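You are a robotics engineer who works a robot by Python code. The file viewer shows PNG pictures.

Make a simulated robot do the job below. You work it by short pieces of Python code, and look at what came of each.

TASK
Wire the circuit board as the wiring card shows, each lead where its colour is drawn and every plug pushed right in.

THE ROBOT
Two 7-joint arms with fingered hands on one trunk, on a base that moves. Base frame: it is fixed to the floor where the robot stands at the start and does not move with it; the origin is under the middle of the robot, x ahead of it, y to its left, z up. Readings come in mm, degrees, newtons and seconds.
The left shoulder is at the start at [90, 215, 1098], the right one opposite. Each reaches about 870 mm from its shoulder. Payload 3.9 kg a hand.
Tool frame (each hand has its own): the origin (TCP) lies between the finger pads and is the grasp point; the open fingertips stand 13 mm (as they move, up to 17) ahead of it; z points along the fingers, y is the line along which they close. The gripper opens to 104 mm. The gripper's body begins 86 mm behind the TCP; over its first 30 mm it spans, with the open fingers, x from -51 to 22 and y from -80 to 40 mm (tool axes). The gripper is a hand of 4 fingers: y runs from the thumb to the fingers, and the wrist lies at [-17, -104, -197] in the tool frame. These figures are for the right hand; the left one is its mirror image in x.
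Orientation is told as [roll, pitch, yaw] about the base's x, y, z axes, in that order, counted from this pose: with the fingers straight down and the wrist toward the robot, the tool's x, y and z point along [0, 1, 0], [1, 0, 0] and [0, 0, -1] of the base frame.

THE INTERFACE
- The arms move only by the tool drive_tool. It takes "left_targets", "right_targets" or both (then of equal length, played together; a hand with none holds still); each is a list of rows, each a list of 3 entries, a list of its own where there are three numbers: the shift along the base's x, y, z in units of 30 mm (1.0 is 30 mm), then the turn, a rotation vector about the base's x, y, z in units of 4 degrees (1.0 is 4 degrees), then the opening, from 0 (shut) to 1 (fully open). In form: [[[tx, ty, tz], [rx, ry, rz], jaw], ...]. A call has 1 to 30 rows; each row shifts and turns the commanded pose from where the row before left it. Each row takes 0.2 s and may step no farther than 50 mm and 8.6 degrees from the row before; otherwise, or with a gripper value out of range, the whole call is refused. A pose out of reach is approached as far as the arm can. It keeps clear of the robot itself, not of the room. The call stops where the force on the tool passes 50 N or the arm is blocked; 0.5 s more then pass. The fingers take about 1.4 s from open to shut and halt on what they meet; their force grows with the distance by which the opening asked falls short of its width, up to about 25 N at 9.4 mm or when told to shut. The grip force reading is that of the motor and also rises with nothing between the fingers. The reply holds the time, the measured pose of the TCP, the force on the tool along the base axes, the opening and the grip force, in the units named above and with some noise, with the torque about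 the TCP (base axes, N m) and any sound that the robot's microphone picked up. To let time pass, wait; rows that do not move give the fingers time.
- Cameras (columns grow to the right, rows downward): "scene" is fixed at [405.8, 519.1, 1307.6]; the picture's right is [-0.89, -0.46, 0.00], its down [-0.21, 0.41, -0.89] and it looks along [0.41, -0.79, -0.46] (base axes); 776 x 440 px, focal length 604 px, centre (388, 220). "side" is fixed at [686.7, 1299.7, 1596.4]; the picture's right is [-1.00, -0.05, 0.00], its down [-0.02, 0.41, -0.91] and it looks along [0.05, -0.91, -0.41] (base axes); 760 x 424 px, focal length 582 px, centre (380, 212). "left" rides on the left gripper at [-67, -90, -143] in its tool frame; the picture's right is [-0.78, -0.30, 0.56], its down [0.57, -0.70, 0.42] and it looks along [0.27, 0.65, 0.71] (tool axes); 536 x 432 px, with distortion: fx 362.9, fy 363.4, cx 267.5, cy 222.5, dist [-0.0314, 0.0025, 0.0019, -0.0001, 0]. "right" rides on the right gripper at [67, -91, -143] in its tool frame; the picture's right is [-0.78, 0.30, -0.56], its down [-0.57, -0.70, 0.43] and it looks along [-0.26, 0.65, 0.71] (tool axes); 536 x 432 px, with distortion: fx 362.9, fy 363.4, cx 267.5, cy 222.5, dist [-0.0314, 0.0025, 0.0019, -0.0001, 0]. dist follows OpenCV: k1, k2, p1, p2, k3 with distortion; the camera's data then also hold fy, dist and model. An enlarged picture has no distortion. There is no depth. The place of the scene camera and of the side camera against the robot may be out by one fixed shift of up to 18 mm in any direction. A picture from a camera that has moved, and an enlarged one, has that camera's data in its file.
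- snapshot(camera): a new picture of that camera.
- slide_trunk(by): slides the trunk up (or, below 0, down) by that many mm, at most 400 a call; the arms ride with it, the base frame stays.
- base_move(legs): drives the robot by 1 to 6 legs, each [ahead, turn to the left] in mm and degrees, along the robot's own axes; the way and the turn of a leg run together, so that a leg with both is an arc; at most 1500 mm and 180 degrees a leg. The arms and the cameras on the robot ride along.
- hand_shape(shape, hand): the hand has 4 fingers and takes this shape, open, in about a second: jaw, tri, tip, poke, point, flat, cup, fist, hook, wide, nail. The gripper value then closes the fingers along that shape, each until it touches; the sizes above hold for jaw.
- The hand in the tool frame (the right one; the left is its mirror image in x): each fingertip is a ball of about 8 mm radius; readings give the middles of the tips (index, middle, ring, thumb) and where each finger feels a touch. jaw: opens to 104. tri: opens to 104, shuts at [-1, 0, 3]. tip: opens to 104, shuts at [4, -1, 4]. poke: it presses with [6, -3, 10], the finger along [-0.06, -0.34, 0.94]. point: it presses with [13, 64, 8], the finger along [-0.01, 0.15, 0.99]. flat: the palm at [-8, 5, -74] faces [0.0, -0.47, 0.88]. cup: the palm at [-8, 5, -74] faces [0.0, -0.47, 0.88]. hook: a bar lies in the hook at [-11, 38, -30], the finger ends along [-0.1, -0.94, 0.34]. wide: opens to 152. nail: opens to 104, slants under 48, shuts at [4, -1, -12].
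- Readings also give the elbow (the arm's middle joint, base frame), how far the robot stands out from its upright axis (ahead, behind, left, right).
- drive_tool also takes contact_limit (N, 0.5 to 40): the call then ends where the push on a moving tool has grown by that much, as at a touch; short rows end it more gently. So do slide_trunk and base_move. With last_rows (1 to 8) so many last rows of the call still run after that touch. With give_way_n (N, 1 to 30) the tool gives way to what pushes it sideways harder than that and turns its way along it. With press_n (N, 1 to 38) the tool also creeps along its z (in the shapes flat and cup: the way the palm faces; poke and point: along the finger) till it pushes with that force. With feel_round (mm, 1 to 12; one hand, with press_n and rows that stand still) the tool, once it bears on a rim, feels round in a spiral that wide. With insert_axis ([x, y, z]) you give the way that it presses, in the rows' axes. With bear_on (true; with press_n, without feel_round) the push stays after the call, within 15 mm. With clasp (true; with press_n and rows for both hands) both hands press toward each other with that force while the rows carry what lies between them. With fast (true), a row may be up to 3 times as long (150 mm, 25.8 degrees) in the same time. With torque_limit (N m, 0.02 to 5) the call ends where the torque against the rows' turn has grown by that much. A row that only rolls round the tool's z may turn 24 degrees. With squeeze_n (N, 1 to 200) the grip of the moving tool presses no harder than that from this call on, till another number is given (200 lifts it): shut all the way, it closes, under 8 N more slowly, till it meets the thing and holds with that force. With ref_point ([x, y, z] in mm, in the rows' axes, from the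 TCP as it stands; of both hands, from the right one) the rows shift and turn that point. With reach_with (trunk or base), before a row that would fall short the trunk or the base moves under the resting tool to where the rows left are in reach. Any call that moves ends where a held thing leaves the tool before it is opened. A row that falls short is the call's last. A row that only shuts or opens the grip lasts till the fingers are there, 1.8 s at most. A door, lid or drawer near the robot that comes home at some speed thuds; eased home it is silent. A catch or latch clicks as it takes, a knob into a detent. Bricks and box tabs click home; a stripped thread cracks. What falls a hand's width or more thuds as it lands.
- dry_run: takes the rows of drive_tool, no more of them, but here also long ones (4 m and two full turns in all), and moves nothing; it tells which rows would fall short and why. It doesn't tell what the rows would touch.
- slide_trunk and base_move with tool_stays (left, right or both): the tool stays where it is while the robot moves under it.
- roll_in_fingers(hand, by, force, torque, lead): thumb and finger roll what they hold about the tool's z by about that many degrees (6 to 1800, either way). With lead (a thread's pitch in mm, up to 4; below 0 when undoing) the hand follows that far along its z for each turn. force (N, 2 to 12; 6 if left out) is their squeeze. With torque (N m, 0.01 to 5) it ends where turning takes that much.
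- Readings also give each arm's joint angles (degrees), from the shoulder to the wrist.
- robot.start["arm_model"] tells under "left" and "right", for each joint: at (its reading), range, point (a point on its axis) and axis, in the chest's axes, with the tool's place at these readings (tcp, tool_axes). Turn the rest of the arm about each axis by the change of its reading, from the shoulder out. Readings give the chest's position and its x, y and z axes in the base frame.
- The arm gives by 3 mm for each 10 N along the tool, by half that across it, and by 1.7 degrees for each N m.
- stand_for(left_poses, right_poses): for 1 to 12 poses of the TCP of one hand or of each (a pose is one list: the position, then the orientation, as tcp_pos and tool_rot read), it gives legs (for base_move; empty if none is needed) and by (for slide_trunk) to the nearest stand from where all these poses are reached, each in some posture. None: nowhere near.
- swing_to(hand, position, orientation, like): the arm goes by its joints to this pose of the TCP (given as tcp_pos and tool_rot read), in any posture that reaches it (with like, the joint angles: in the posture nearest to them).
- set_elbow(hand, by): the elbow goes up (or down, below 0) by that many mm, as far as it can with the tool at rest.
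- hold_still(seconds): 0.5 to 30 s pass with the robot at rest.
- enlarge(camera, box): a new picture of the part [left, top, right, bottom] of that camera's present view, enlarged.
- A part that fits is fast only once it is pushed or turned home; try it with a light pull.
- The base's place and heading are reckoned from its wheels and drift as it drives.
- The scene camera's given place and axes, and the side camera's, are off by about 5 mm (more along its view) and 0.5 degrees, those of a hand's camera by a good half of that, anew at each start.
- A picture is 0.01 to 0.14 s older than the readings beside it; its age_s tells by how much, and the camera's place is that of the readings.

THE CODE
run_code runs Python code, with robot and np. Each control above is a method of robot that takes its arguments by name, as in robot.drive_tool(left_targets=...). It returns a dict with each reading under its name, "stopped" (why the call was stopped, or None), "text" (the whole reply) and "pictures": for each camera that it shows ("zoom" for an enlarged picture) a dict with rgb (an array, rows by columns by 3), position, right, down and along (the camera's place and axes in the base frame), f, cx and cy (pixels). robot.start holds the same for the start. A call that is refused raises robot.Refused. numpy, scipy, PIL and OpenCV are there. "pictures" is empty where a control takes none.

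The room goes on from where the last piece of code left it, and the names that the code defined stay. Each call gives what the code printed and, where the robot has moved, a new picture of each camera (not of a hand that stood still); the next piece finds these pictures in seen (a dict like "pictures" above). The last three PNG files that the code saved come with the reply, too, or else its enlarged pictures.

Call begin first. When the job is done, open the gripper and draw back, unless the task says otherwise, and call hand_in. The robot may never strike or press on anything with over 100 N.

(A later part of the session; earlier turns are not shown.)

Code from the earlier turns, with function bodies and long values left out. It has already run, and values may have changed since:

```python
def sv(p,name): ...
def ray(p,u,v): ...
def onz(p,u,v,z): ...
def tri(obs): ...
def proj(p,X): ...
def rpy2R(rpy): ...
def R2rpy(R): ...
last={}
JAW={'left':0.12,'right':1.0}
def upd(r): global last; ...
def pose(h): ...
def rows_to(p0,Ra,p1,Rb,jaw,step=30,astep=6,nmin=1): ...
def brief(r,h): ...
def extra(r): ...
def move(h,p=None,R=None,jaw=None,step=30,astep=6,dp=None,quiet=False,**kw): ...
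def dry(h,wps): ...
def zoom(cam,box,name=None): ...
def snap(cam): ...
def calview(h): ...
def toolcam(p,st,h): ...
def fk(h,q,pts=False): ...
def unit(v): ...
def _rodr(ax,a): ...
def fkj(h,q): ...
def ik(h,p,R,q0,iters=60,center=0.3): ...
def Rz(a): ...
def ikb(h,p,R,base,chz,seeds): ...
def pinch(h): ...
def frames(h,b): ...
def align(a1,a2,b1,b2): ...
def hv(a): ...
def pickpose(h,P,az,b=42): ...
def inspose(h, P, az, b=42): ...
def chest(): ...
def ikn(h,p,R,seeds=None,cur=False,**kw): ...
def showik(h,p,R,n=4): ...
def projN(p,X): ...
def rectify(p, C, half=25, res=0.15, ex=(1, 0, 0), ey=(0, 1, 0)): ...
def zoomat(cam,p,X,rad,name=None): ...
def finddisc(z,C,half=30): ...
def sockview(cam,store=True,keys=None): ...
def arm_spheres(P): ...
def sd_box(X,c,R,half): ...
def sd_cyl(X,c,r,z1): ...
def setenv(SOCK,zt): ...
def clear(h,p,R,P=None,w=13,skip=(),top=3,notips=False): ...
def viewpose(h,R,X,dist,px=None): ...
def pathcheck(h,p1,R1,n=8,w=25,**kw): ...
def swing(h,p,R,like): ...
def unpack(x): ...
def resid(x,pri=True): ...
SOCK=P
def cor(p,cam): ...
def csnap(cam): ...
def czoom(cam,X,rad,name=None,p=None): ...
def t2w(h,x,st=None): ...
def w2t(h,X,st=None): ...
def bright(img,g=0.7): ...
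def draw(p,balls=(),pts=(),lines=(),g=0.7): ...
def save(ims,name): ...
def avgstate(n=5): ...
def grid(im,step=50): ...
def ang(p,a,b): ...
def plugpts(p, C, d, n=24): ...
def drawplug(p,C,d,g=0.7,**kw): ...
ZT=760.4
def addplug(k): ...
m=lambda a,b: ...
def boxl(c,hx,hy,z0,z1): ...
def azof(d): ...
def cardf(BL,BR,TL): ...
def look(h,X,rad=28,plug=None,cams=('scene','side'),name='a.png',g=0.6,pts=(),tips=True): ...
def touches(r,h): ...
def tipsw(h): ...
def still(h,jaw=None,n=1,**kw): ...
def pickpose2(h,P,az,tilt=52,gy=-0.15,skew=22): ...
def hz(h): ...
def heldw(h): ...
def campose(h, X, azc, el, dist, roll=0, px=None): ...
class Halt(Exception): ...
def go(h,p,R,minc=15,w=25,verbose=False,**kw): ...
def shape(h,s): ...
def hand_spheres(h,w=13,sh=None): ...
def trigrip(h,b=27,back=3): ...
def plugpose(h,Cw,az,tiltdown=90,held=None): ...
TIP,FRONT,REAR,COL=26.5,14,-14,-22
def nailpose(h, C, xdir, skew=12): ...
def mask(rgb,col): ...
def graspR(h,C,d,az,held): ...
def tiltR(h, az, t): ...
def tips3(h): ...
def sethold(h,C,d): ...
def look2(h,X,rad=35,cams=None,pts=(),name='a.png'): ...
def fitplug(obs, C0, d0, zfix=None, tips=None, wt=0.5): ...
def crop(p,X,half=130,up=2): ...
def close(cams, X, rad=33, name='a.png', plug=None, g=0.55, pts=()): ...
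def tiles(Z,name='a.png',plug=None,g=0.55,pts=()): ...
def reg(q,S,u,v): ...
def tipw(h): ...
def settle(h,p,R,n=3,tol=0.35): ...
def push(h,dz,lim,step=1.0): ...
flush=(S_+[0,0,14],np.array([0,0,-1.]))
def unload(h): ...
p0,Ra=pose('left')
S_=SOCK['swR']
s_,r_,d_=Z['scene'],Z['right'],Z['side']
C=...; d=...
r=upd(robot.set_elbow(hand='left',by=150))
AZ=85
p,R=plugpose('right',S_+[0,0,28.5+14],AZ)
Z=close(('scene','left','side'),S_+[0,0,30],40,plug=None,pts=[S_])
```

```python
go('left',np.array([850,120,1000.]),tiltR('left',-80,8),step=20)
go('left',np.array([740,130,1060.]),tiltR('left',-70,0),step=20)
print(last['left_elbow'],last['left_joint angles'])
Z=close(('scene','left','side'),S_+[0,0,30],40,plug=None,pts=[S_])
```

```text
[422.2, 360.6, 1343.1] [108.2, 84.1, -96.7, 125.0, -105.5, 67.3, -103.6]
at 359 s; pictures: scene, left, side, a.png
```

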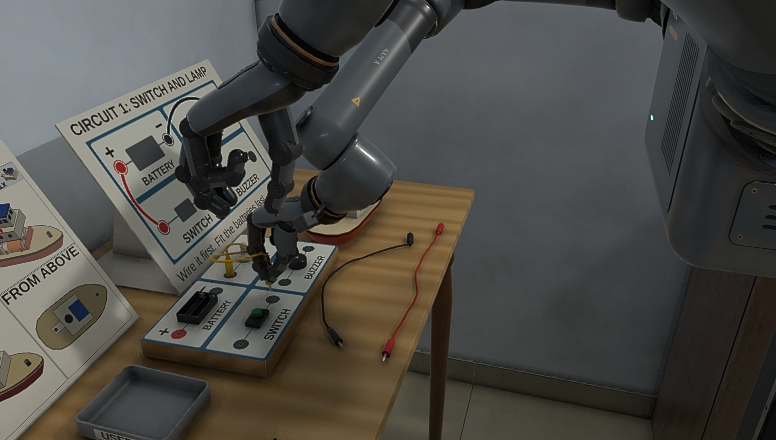

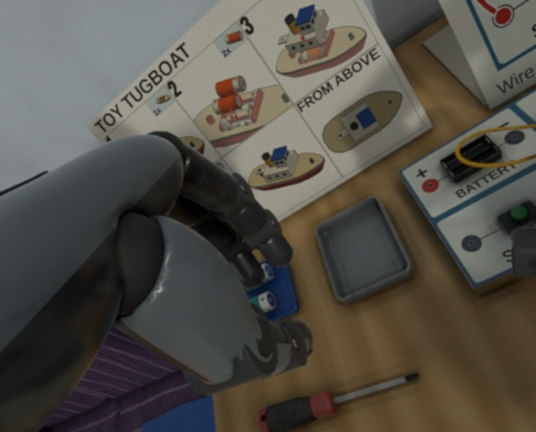

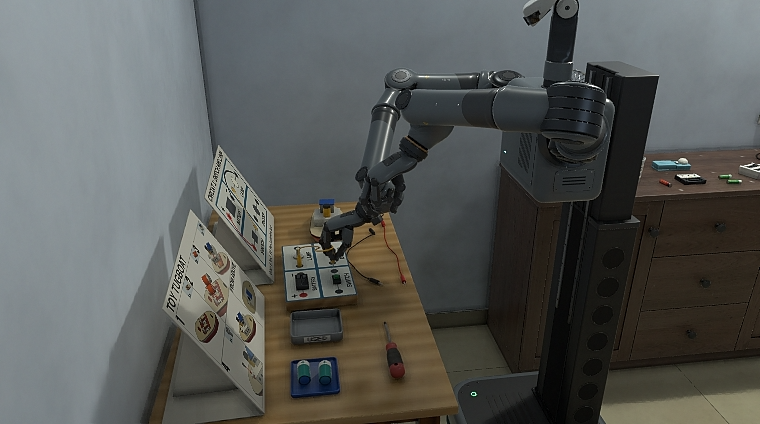

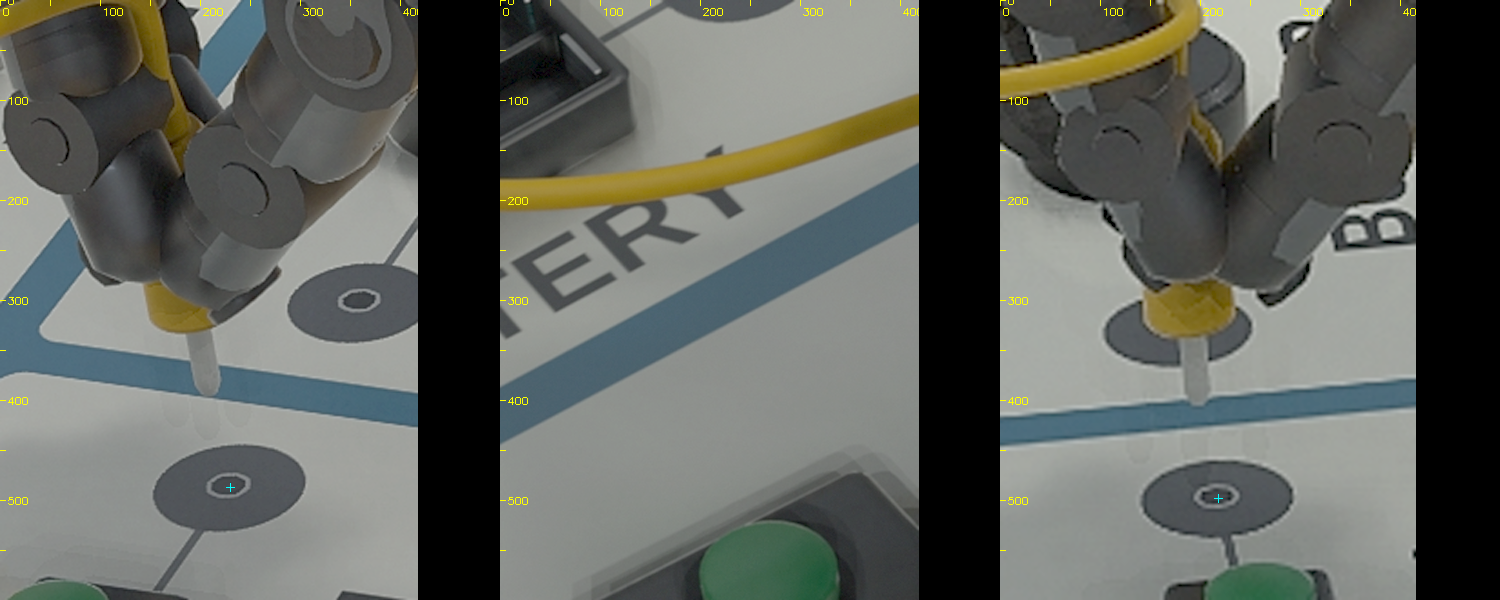

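```python
s_,d_=reg(Z['scene'],S_,228,486),reg(Z['side'],S_,217,496)
zr=czoom('right',heldw('right')[0],25)
C,d=fitplug([(s_,208,383,TIP),(s_,191,308,FRONT),(s_,157,90,'a'),(d_,197,392,TIP),(d_,190,315,FRONT)],*heldw('right'),tips=tips3('right'),wt=0.2); sethold('right',C,d); print(tipw('right')-S_)
save(grid(drawplug(zr,C,d)),'b.png')
p,R=plugpose('right',S_+[0,0,28.5+4],AZ); go('right',p,R,step=4,astep=2,w=8,minc=5); settle('right',p,R)
Z=close(('scene','side'),S_+[0,0,18],28,plug=heldw('right'),pts=[S_])
```

```text
fit [887.12 -51.46 832.3 ] [-0.02 -0.06 -1.  ] az -109.2 res [0.23 0.34 0.09 0.15 0.25] [-1.94 -0.9   0.73]
held right (array([-2.94,  2.28,  5.51]), array([-0.16, -0.19,  0.97]))
[ 2.28 -0.63 13.55]
settled [ 2.47 -0.27 -1.42]
at 361 s; pictures: scene, right, side, b.png, a.png
```

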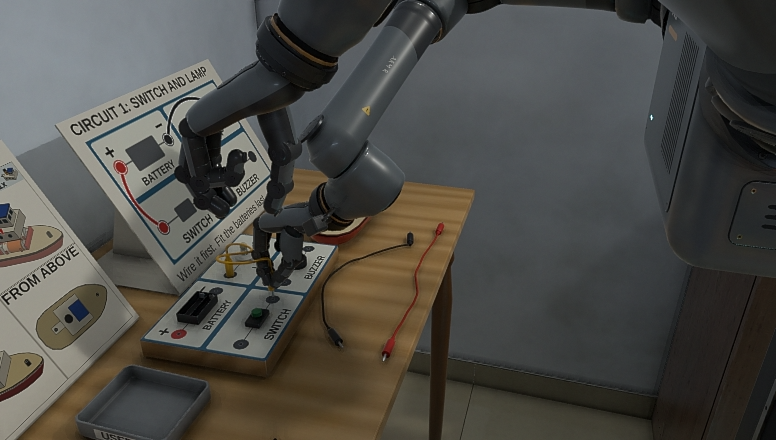

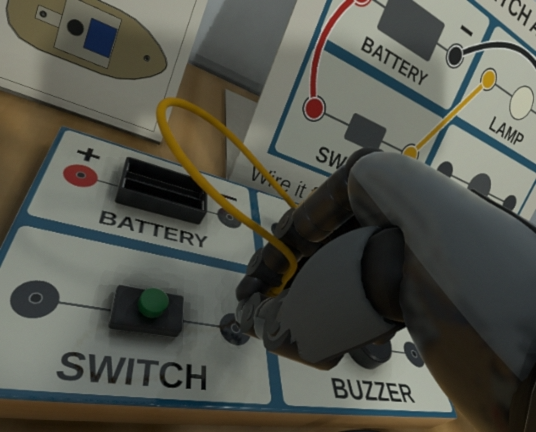

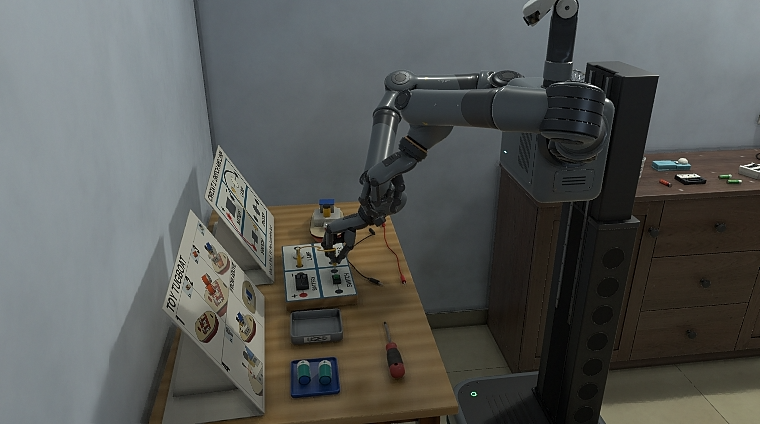

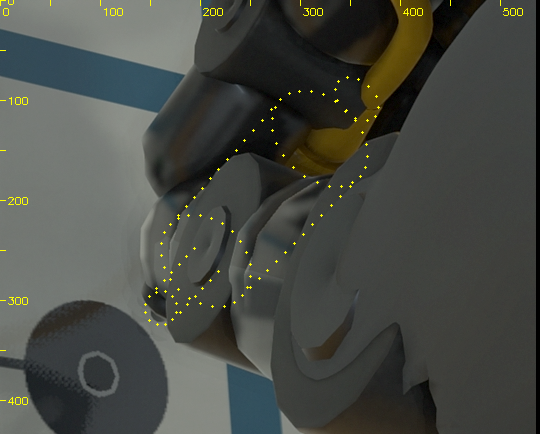

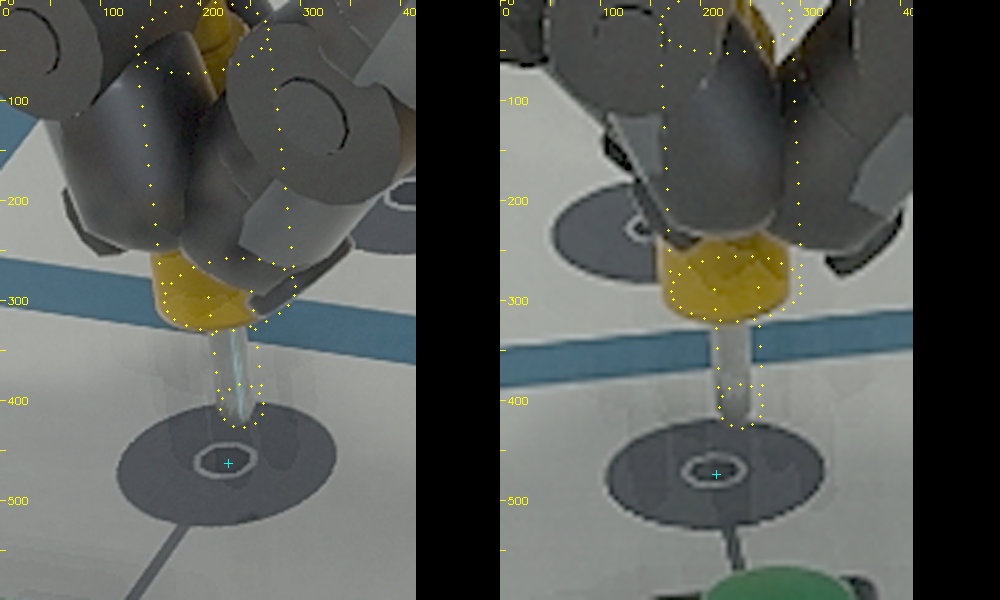

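```python
def step(h,dv,lim,n=2):
    dv=np.array(dv,float); r=upd(robot.drive_tool(**{h+'_targets':[[list(map(float,dv/n/30)),[0,0,0],float(JAW[h])]]*n},contact_limit=lim))
    print('tip',(tipw(h)-S_).round(1),'F',r[h+'_ft_force'],'|',(r['stopped'] or '')[:60]); return r
def enter(h,depth=-7):
    for i in range(16):
        e=tipw(h)-S_
        if e[2]<depth: return True
        lat=np.linalg.norm(e[:2])
        dz=-2 if e[2]>3.5 or e[2]<-1.5 else (-1.2 if lat<0.8 else (0 if e[2]<2 else -0.4))
        g=0.6 if e[2]>-3 else 0.3
        r=step(h,[-g*e[0],-g*e[1],dz],3)
        if r['stopped'] or r[h+'_ft_force'][2]>4.5: return tipw(h)[2]-S_[2]<-4
    return False
s_,d_=reg(Z['scene'],S_,226,461),reg(Z['side'],S_,214,471)
C,d=fitplug([(s_,237,404,TIP),(s_,219,295,FRONT),(d_,234,406,TIP),(d_,227,290,FRONT)],*heldw('right'),tips=tips3('right'),wt=0.2); sethold('right',C,d)
print(enter('right'))
Z=close(('scene','side'),S_+[0,0,18],28,plug=heldw('right'),pts=[S_])
```

```text
fit [882.62 -51.5  824.06] [-0.02 -0.02 -1.  ] az -129.2 res [0.13 0.16 0.02 0.07] [-2.5  -0.73  1.16]
held right (array([-2.24,  2.98,  5.93]), array([-0.18, -0.2 ,  0.96]))
tip [ 0.5 -0.6  3.2] F [-0.5, 0.7, 0.4] | 
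tip [ 0.1 -0.2  1.6] F [0.6, 0.0, -0.7] | 
tip [ 0.5 -1.4 -0.6] F [-0.1, 0.0, -0.3] | 
tip [ 1.2 -0.4 -0.1] F [0.8, 0.2, 0.4] | 
tip [ 1.3 -0.3 -0.3] F [-0.2, -0.2, 0.4] | 
tip [-1.2 -0.7 -0. ] F [0.0, 0.2, -0.3] | 
tip [-0.1  2.   0.2] F [0.0, 0.2, -0.2] | 
tip [-0.1  0.3  1.5] F [0.0, -1.4, 0.9] | 
tip [-0.1  1.1 -0.9] F [-0.2, 0.3, -0.6] | 
tip [-0.6 -0.9 -0.7] F [0.2, 0.9, 0.1] | 
tip [-0.5  0.3 -0.7] F [0.3, 1.0, 0.4] | 
tip [ 0.5 -0.3 -2.8] F [0.2, 1.0, 0.9] | 
tip [-0.4 -1.3 -3.5] F [1.4, 1.5, 1.8] | 
tip [ 0.1  0.2 -4.8] F [0.5, 0.8, 1.5] | 
tip [ 0.6 -1.3 -7.3] F [0.1, -0.1, 0.7] | 
True
at 372 s; pictures: scene, right, side, a.png
```

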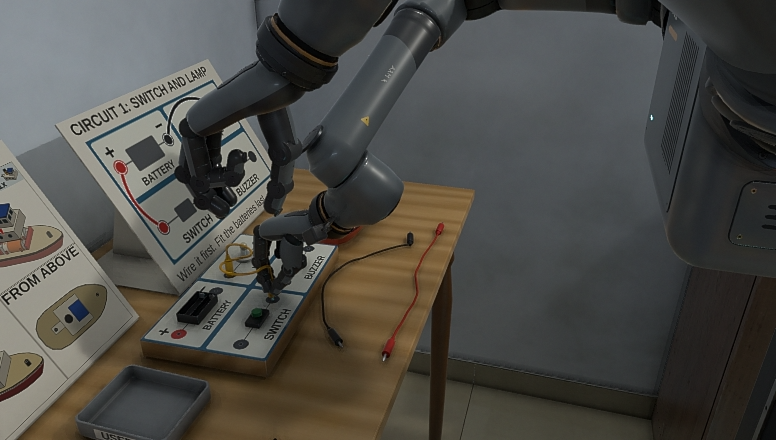

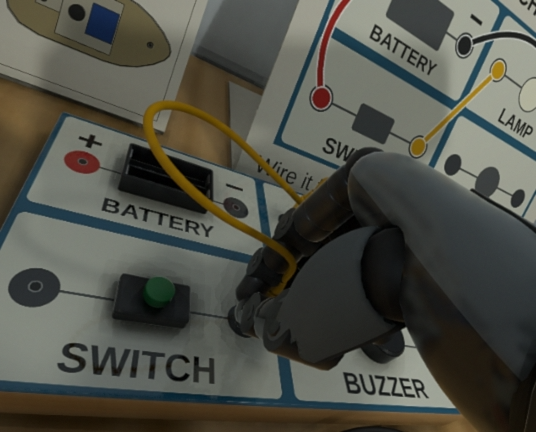

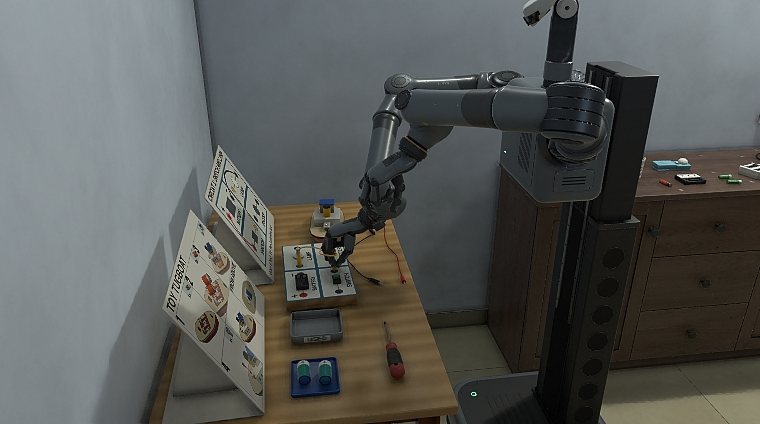

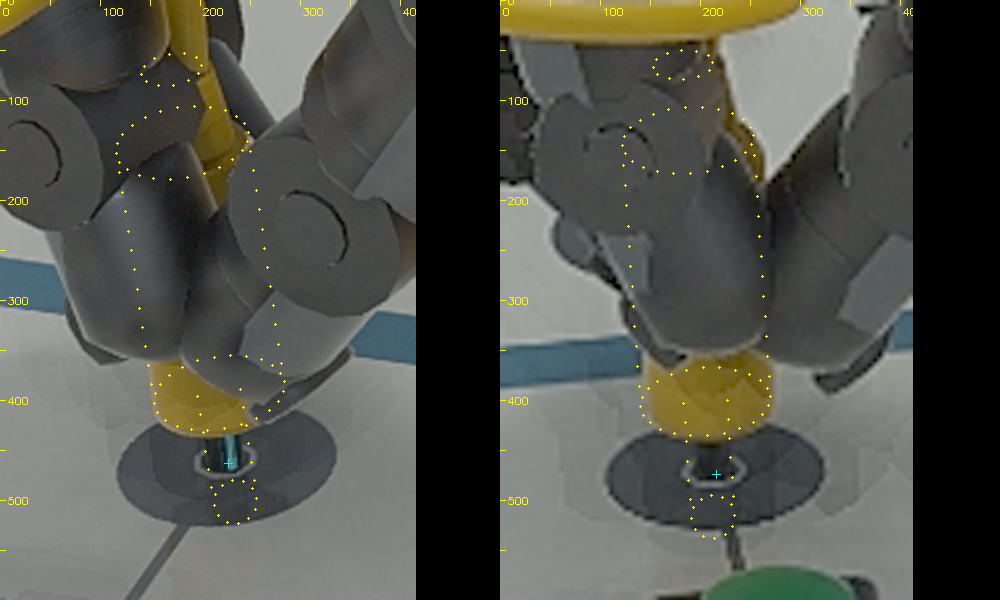

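```python
def home(h,F=12):
    for i in range(14):
        e=tipw(h)-S_; dz=-2.2 if e[2]>-13 else -1.3
        r=upd(robot.drive_tool(**{h+'_targets':[[[0,0,dz/2/30],[0,0,0],float(JAW[h])]]*2+[[[0,0,0],[0,0,0],float(JAW[h])]]*3},contact_limit=8))
        f=r.get(h+'_mean force',r[h+'_ft_force']); e=tipw(h)-S_; print(e.round(1),f,r['stopped'] or '')
        if f[2]>F or e[2]<-18.5 or r['stopped']: break
home('right')
flush=(S_+[0,0,14],np.array([0,0,-1.]))
Z=close(('scene','side'),S_+[0,0,12],22,plug=flush,pts=[S_])
```

```text
[ 0.4 -1.2 -8.2] [0.25, -0.56, 3.85] 
[ 0.9  0.4 -9.6] [0.2, -1.0, 5.74] 
[ -0.4   1.  -10.2] [-0.46, -1.1, 7.43] 
[ -0.5  -0.3 -13.5] [-0.52, -1.0, 6.26] 
[ -0.6  -0.7 -14.6] [-0.68, -0.59, 6.62] 
[ -0.5  -0.5 -14.8] [-1.29, -1.3, 10.11] 
[ -0.5  -0.6 -15.1] [-1.27, -1.52, 11.72] 
[  0.6  -0.9 -15. ] [-1.78, -1.53, 13.7]
at 382 s; pictures: scene, right, side, a.png
```

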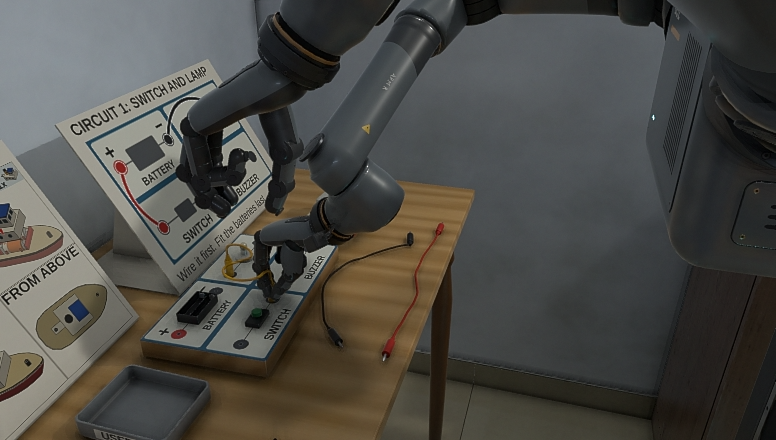

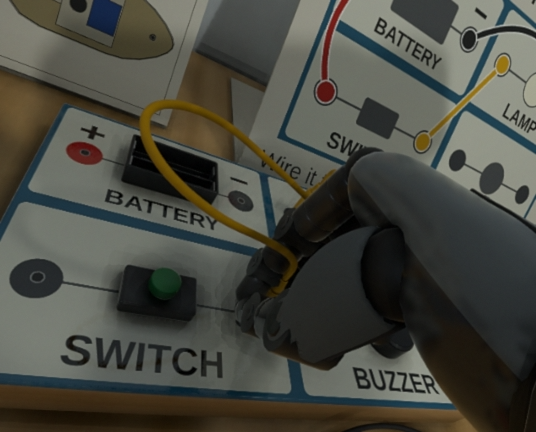

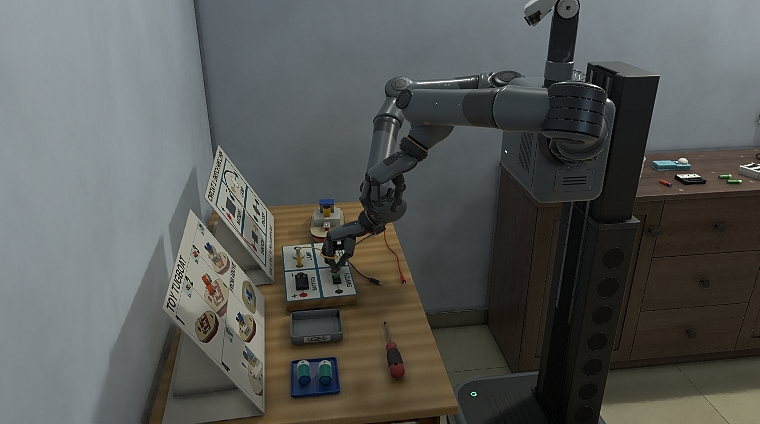

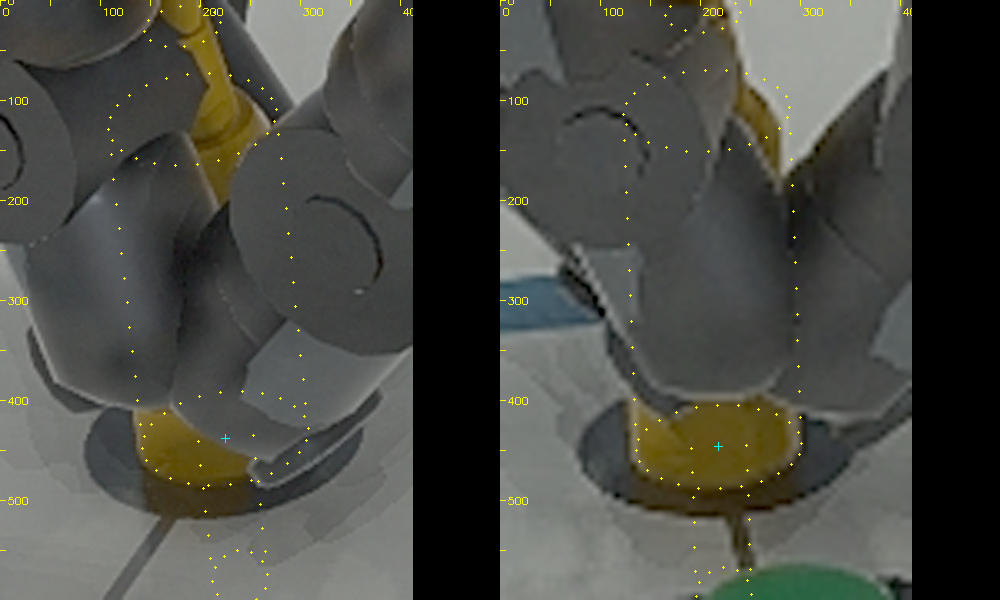

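```python
def unload(h):
    for i in range(6):
        r=upd(robot.drive_tool(**{h+'_targets':[[[0,0,0],[0,0,0],float(JAW[h])]]*3})); fz=r[h+'_mean force'][2]
        if fz<3: break
        dz=min(3.5,(fz-1.5)*0.4); upd(robot.drive_tool(**{h+'_targets':[[[0,0,dz/2/30],[0,0,0],float(JAW[h])]]*2}))
    print('unloaded',fz)
unload('right')
still('right',0.25,3)
p0,Ra=pose('right')
go('right',p0+[0,-4,28],Ra,step=6,minc=0,contact_limit=4)
go('right',p0+[-10,-70,70],Ra,step=10,minc=5,contact_limit=4)
addplug('swR')
go('right',np.array([800,-200,960.]),tiltR('right',90,10),step=20)
Z={c:czoom(c,(SOCK['swR']+SOCK['bat-'])/2+[0,0,30],110) for c in ('scene','side','right')}
save([grid(bright(Z[c]['rgb'])) for c in ('scene','side')],'a.png')
```

```text
unloaded 0.98
right t 387.9 pos [881.1, -49.0, 809.7] F [-0.17, -0.29, 0.53] w 27.0 ff 0.0 touch None stop None
at 395 s; pictures: scene, right, side, a.png
```

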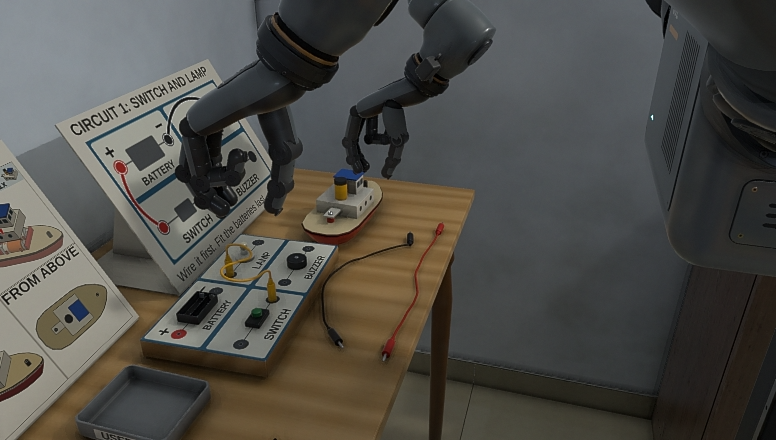

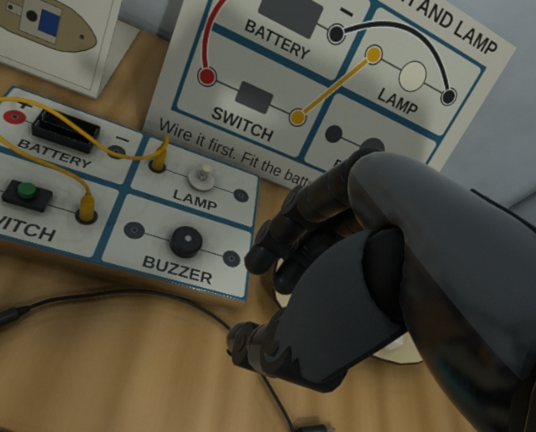

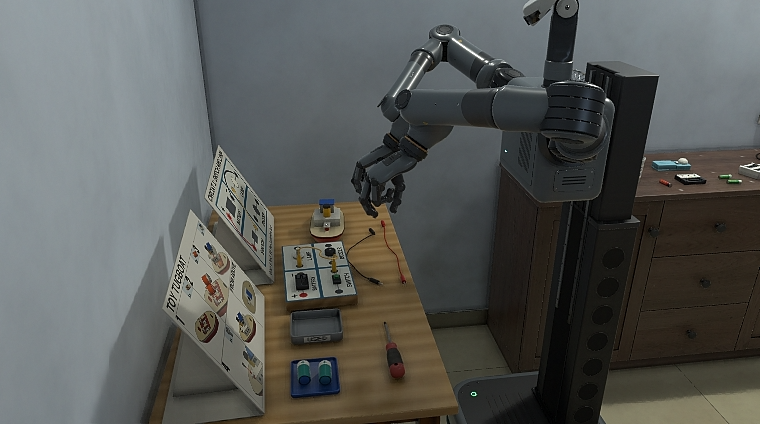

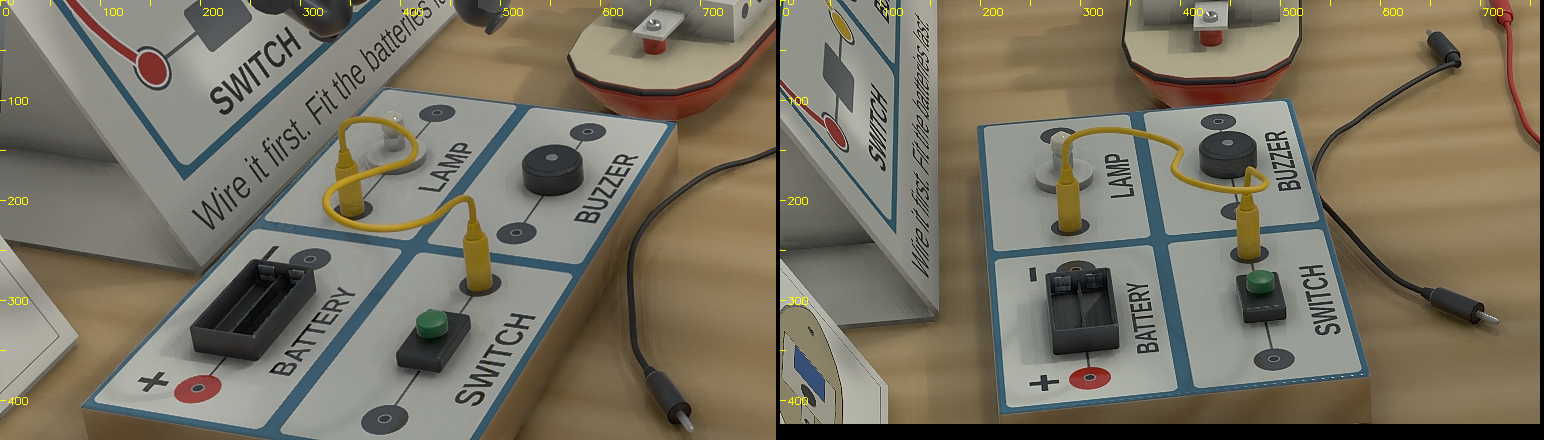

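```python
shape('right','nail'); still('right',0.24,2)
X=np.array([797,-340,766.4])
go('right',np.array([800,-380,880.]),rpy2R([0,0,15]),step=20,verbose=True)
Z=close(('scene','right','side'),X,36)
```

```text
right t 398.3 pos [798.6, -200.4, 959.8] F [0.26, 0.03, 0.24] w 24.2 ff 0.1 touch None stop None
path ((91.9, 'boat', 'index'), 13, array([  52.,  110.,  -83.,  120., -117.,   23., -137.])) | every row is in reach
at 401 s; pictures: scene, right, side, a.png
```

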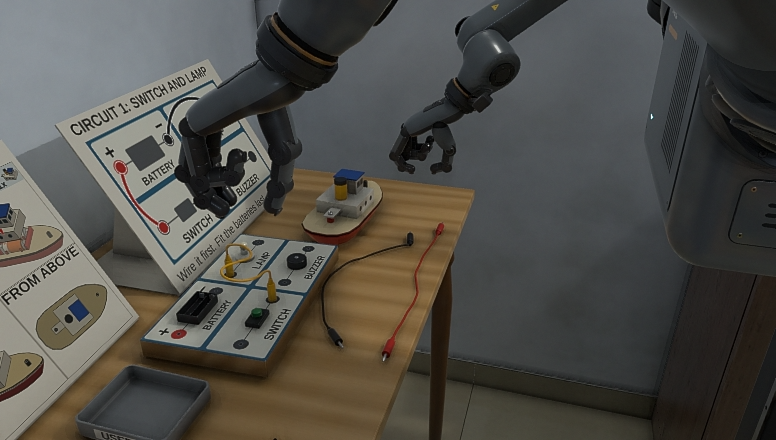

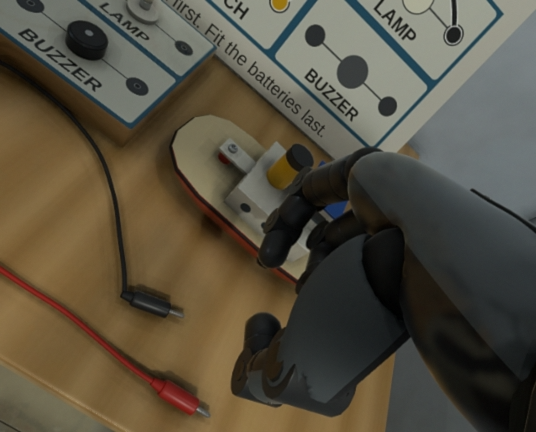

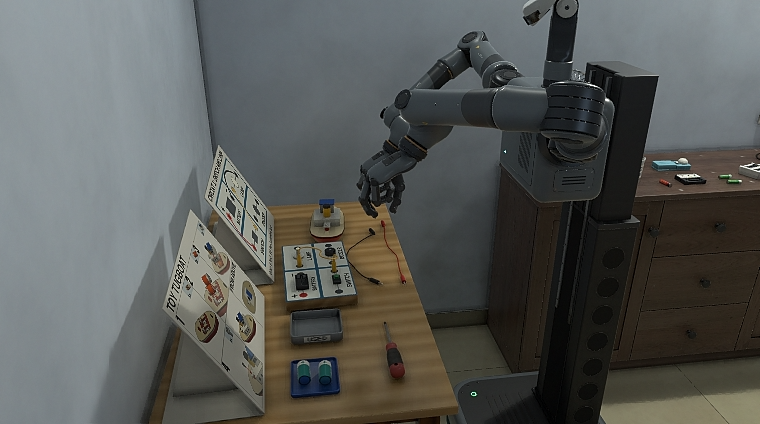

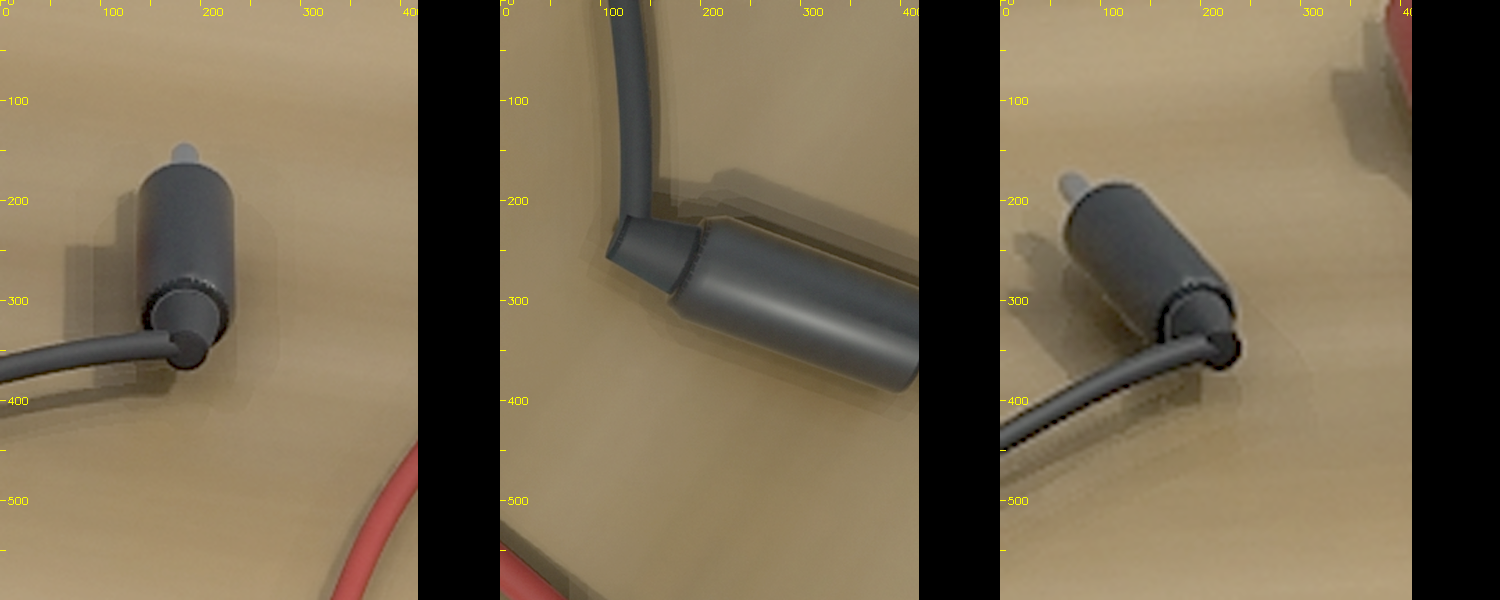

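```python
s_,r_,d_=Z['scene'],Z['right'],Z['side']
C,d=fitplug([(s_,185,157,TIP),(s_,186,350,COL),(s_,186,313,REAR),(d_,73,186,TIP),(d_,222,348,COL),(r_,118,237,COL),(r_,190,260,REAR),(r_,412,340,FRONT)],X,hv(-60),zfix=766.4)
def nailpick(h,C,d,fwd=0):
    pp,Rp=nailpose(h,(C+d*fwd)*[1,1,0]+[0,0,ZT+8.5],azof(-d)); print(pp,R2rpy(Rp),clear(h,pp,Rp,w=25))
    go(h,pp+[0,0,30],Rp,step=15,verbose=True)
    go(h,pp+[0,0,5],Rp,step=8,minc=0,contact_limit=3)
    still(h,None,14,press_n=3); print(tipsw(h))
    still(h,0.0,4,press_n=3,squeeze_n=5)
    r=move(h,dp=[0,0,16],step=4,quiet=True)
    if r['stopped']: raise Halt(r['stopped'])
    still(h,0.0,4,squeeze_n=8); print(last[h+'_fingertips'])
nailpick('right',C,d,1)
Z=close(('scene','right'),t2w('right',[4,-1,-12]),36)
```

```text
fit [ 804.18 -347.43  766.52] [ 0.44 -0.9  -0.01] az -63.9 res [0.13 0.25 0.68 0.36 0.29 0.11 0.45 0.87] 
[ 806.64 -352.25  756.4 ] [ 0.    0.   14.15] [(0.5, 'table', 'index'), (26.7, 'boat', 'index'), (92.6, 'board', 'index')]
path ((30.5, 'table', 'index'), 22, array([  37.,   93.,  -72.,  114., -142.,   28., -116.])) | every row is in reach
right t 406.9 pos [807.4, -352.4, 755.8] F [-0.22, -0.38, 2.04] w 25.2 ff 0.0 touch [[11.3, 16.4, -4.2], None, None, [5.7, -15.4, -3.4]] stop None
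(array([ 822.94, -339.33,  767.08]), array([ 787.44, -356.53,  768.49]))
right t 408.2 pos [807.1, -351.9, 755.7] F [0.17, -0.31, 2.92] w 6.7 ff 5.3 touch [[5.2, 3.2, -10.3], None, None, [2.8, -9.0, -9.2]] stop None
right t 410.6 pos [806.6, -352.2, 771.0] F [0.02, 0.01, -0.06] w 4.5 ff 4.9 touch [[6.0, 2.1, -9.9], None, None, [2.2, -9.2, -10.3]] stop None
[[7.8, 6.5, -12.5], [-11.2, -3.6, -54.3], [-29.9, -6.0, -61.2], [-0.1, -15.0, -13.2]]
at 411 s; pictures: scene, right, side, a.png
```

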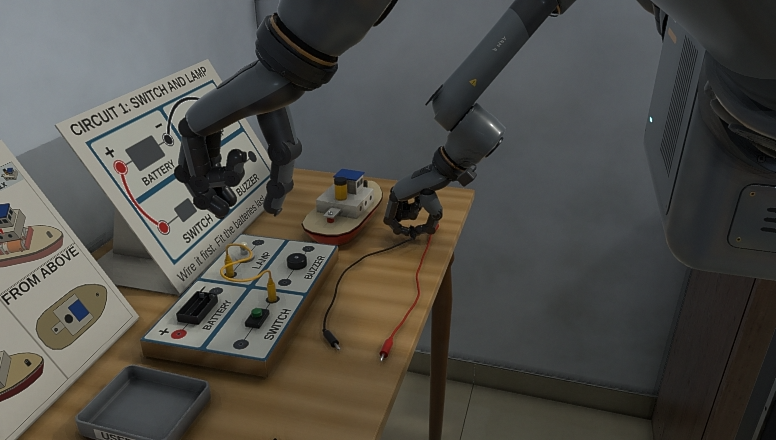

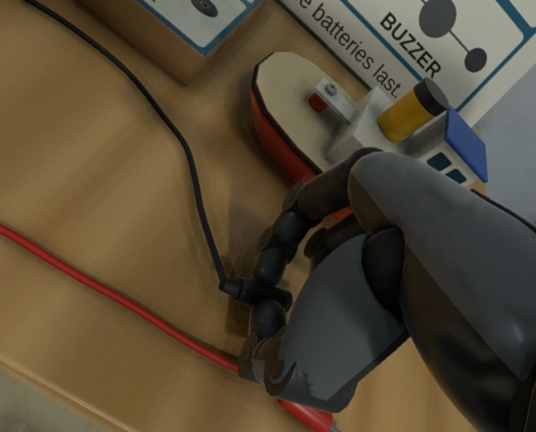

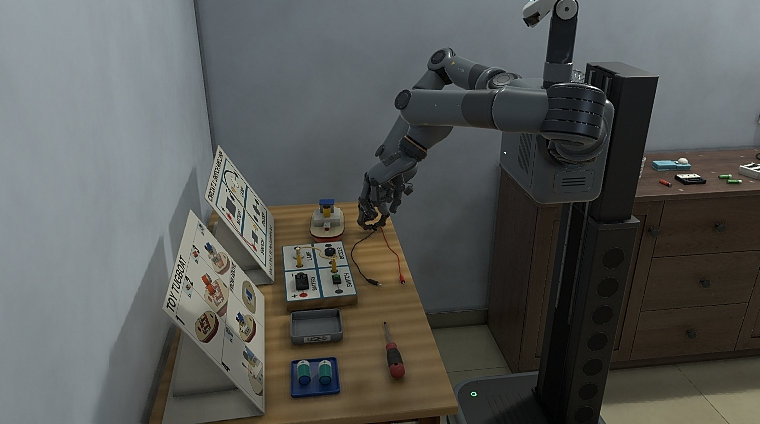

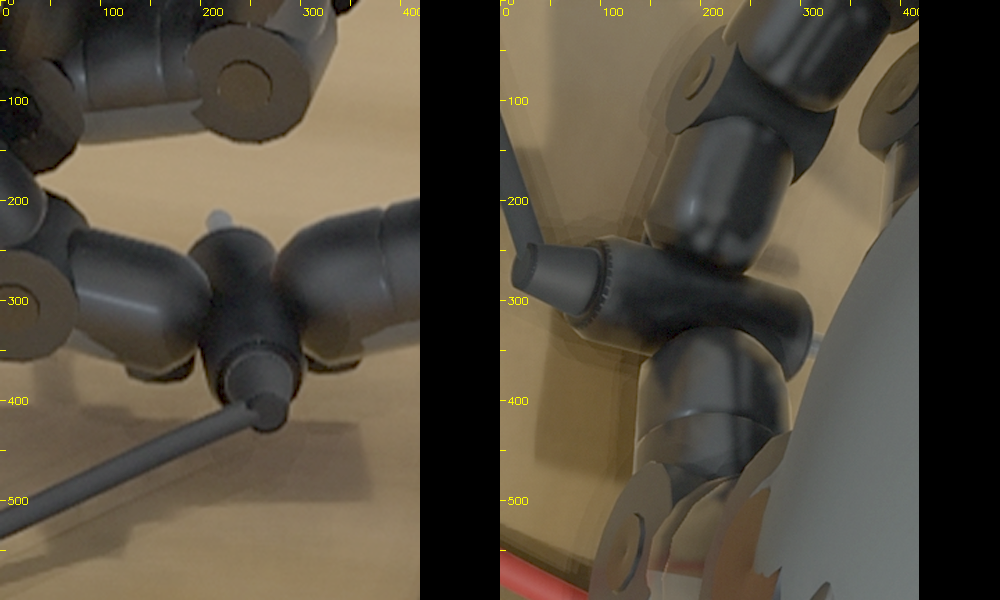

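```python
go('right',np.array([805,-335,840.]),rpy2R([0,0,13]),step=10,w=8,minc=5)
go('right',np.array([800,-280,950.]),rpy2R([0,0,10]),step=10,w=8)
go('right',np.array([795,-190,1050.]),rpy2R([0,0,5]),step=10,w=8)
go('right',np.array([790,-140,1120.]),rpy2R([0,0,0]),step=8,w=8)
go('right',np.array([810,-150,1215.]),rpy2R([0,0,0]),step=8,w=8)
upd(robot.hold_still(seconds=3)); print(last.get('right_touch'),last['right_finger_force'])
```

```text
[[4.9, 1.9, -9.3], None, None, [2.0, -9.2, -9.5]] 8.4
at 432 s; pictures: scene, right, side
```

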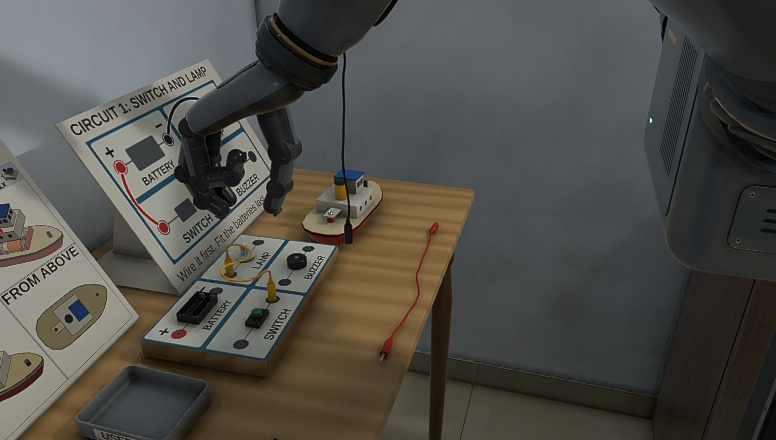

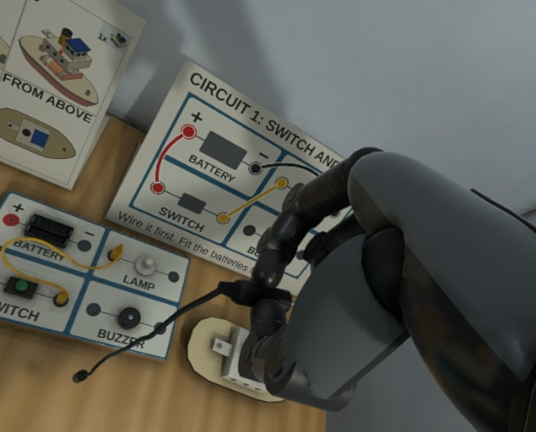

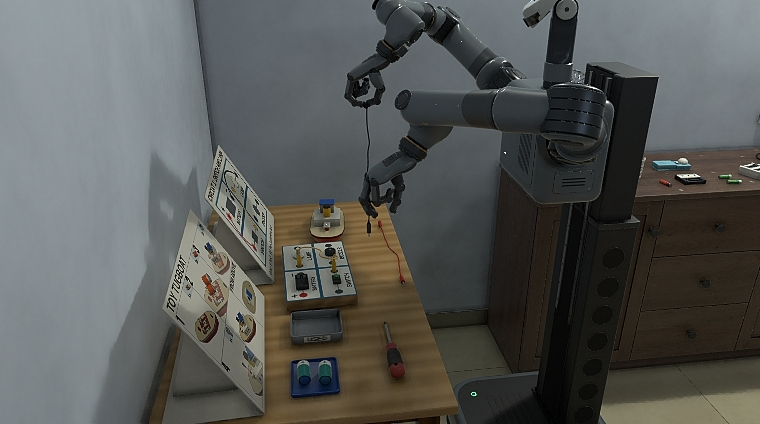

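```python
ps=csnap('scene');pd=csnap('side')
X,e=tri([(ps,348,233),(pd,368.5,227)]); print(X,e)
Z=close(('scene','right','side'),X,33)
```

```text
[ 795.8  -124.08  890.42] [0.9, 0.9]
at 432 s; pictures: a.png
```

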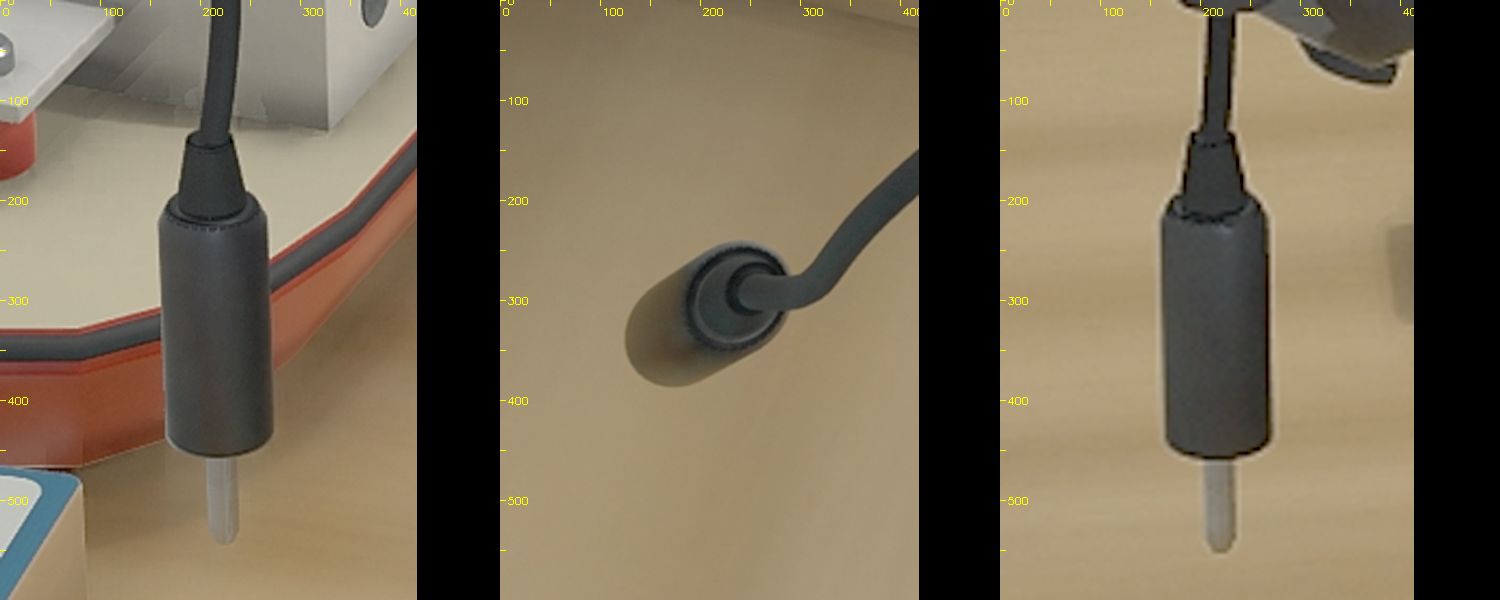

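```python
s_,r_,d_=Z['scene'],Z['right'],Z['side']
C,d=fitplug([(s_,209,141,COL),(s_,213,208,REAR),(s_,220,433,FRONT),(s_,223,529,TIP),(d_,213,138,COL),(d_,219,440,FRONT),(d_,221,538,TIP),(r_,254,287,COL),(r_,239,297,REAR),(r_,175,337,FRONT)],X,[0,0,-1])
def surround(h,C,d,az,G):
    p,R=graspR(h,C,d,az,G)
    go(h,p-hv(az)*90+[0,0,10],R,jaw=0.4,step=20,verbose=True)
    go(h,p-hv(az)*30,R,jaw=0.36,step=15)
    go(h,p,R,step=8); move(h,p,R,quiet=True)
    T=t2w(h,last[h+'_fingertips']); o='right' if h=='left' else 'left'
    Z={c:czoom(c,C,30) for c in (h,o,'scene')}
    save([grid(drawplug(z,C,d,balls=[(T[i],7) for i in (0,1,3)])) for z in Z.values()],'a.png')
    print(w2t(h,C),G); return Z
G=trigrip('left',24,4)
Z=surround('left',C,d,-85,G)
```

```text
fit [ 795.21 -124.54  888.22] [-0.02  0.02 -1.  ] az 132.6 res [0.33 0.27 0.31 0.53 0.1  0.23 0.33 0.11 0.32 1.04] 
path ((89.6, 'PswR', 'mid'), 20, array([  77.,   58.,  -86.,  112., -130.,   43.,  -89.])) | every row is in reach
[ 3.06 -0.55  8.03] (array([ 2.63, -0.5 ,  7.15]), array([0.41, 0.  , 0.91]))
at 438 s; pictures: scene, left, side, a.png
```

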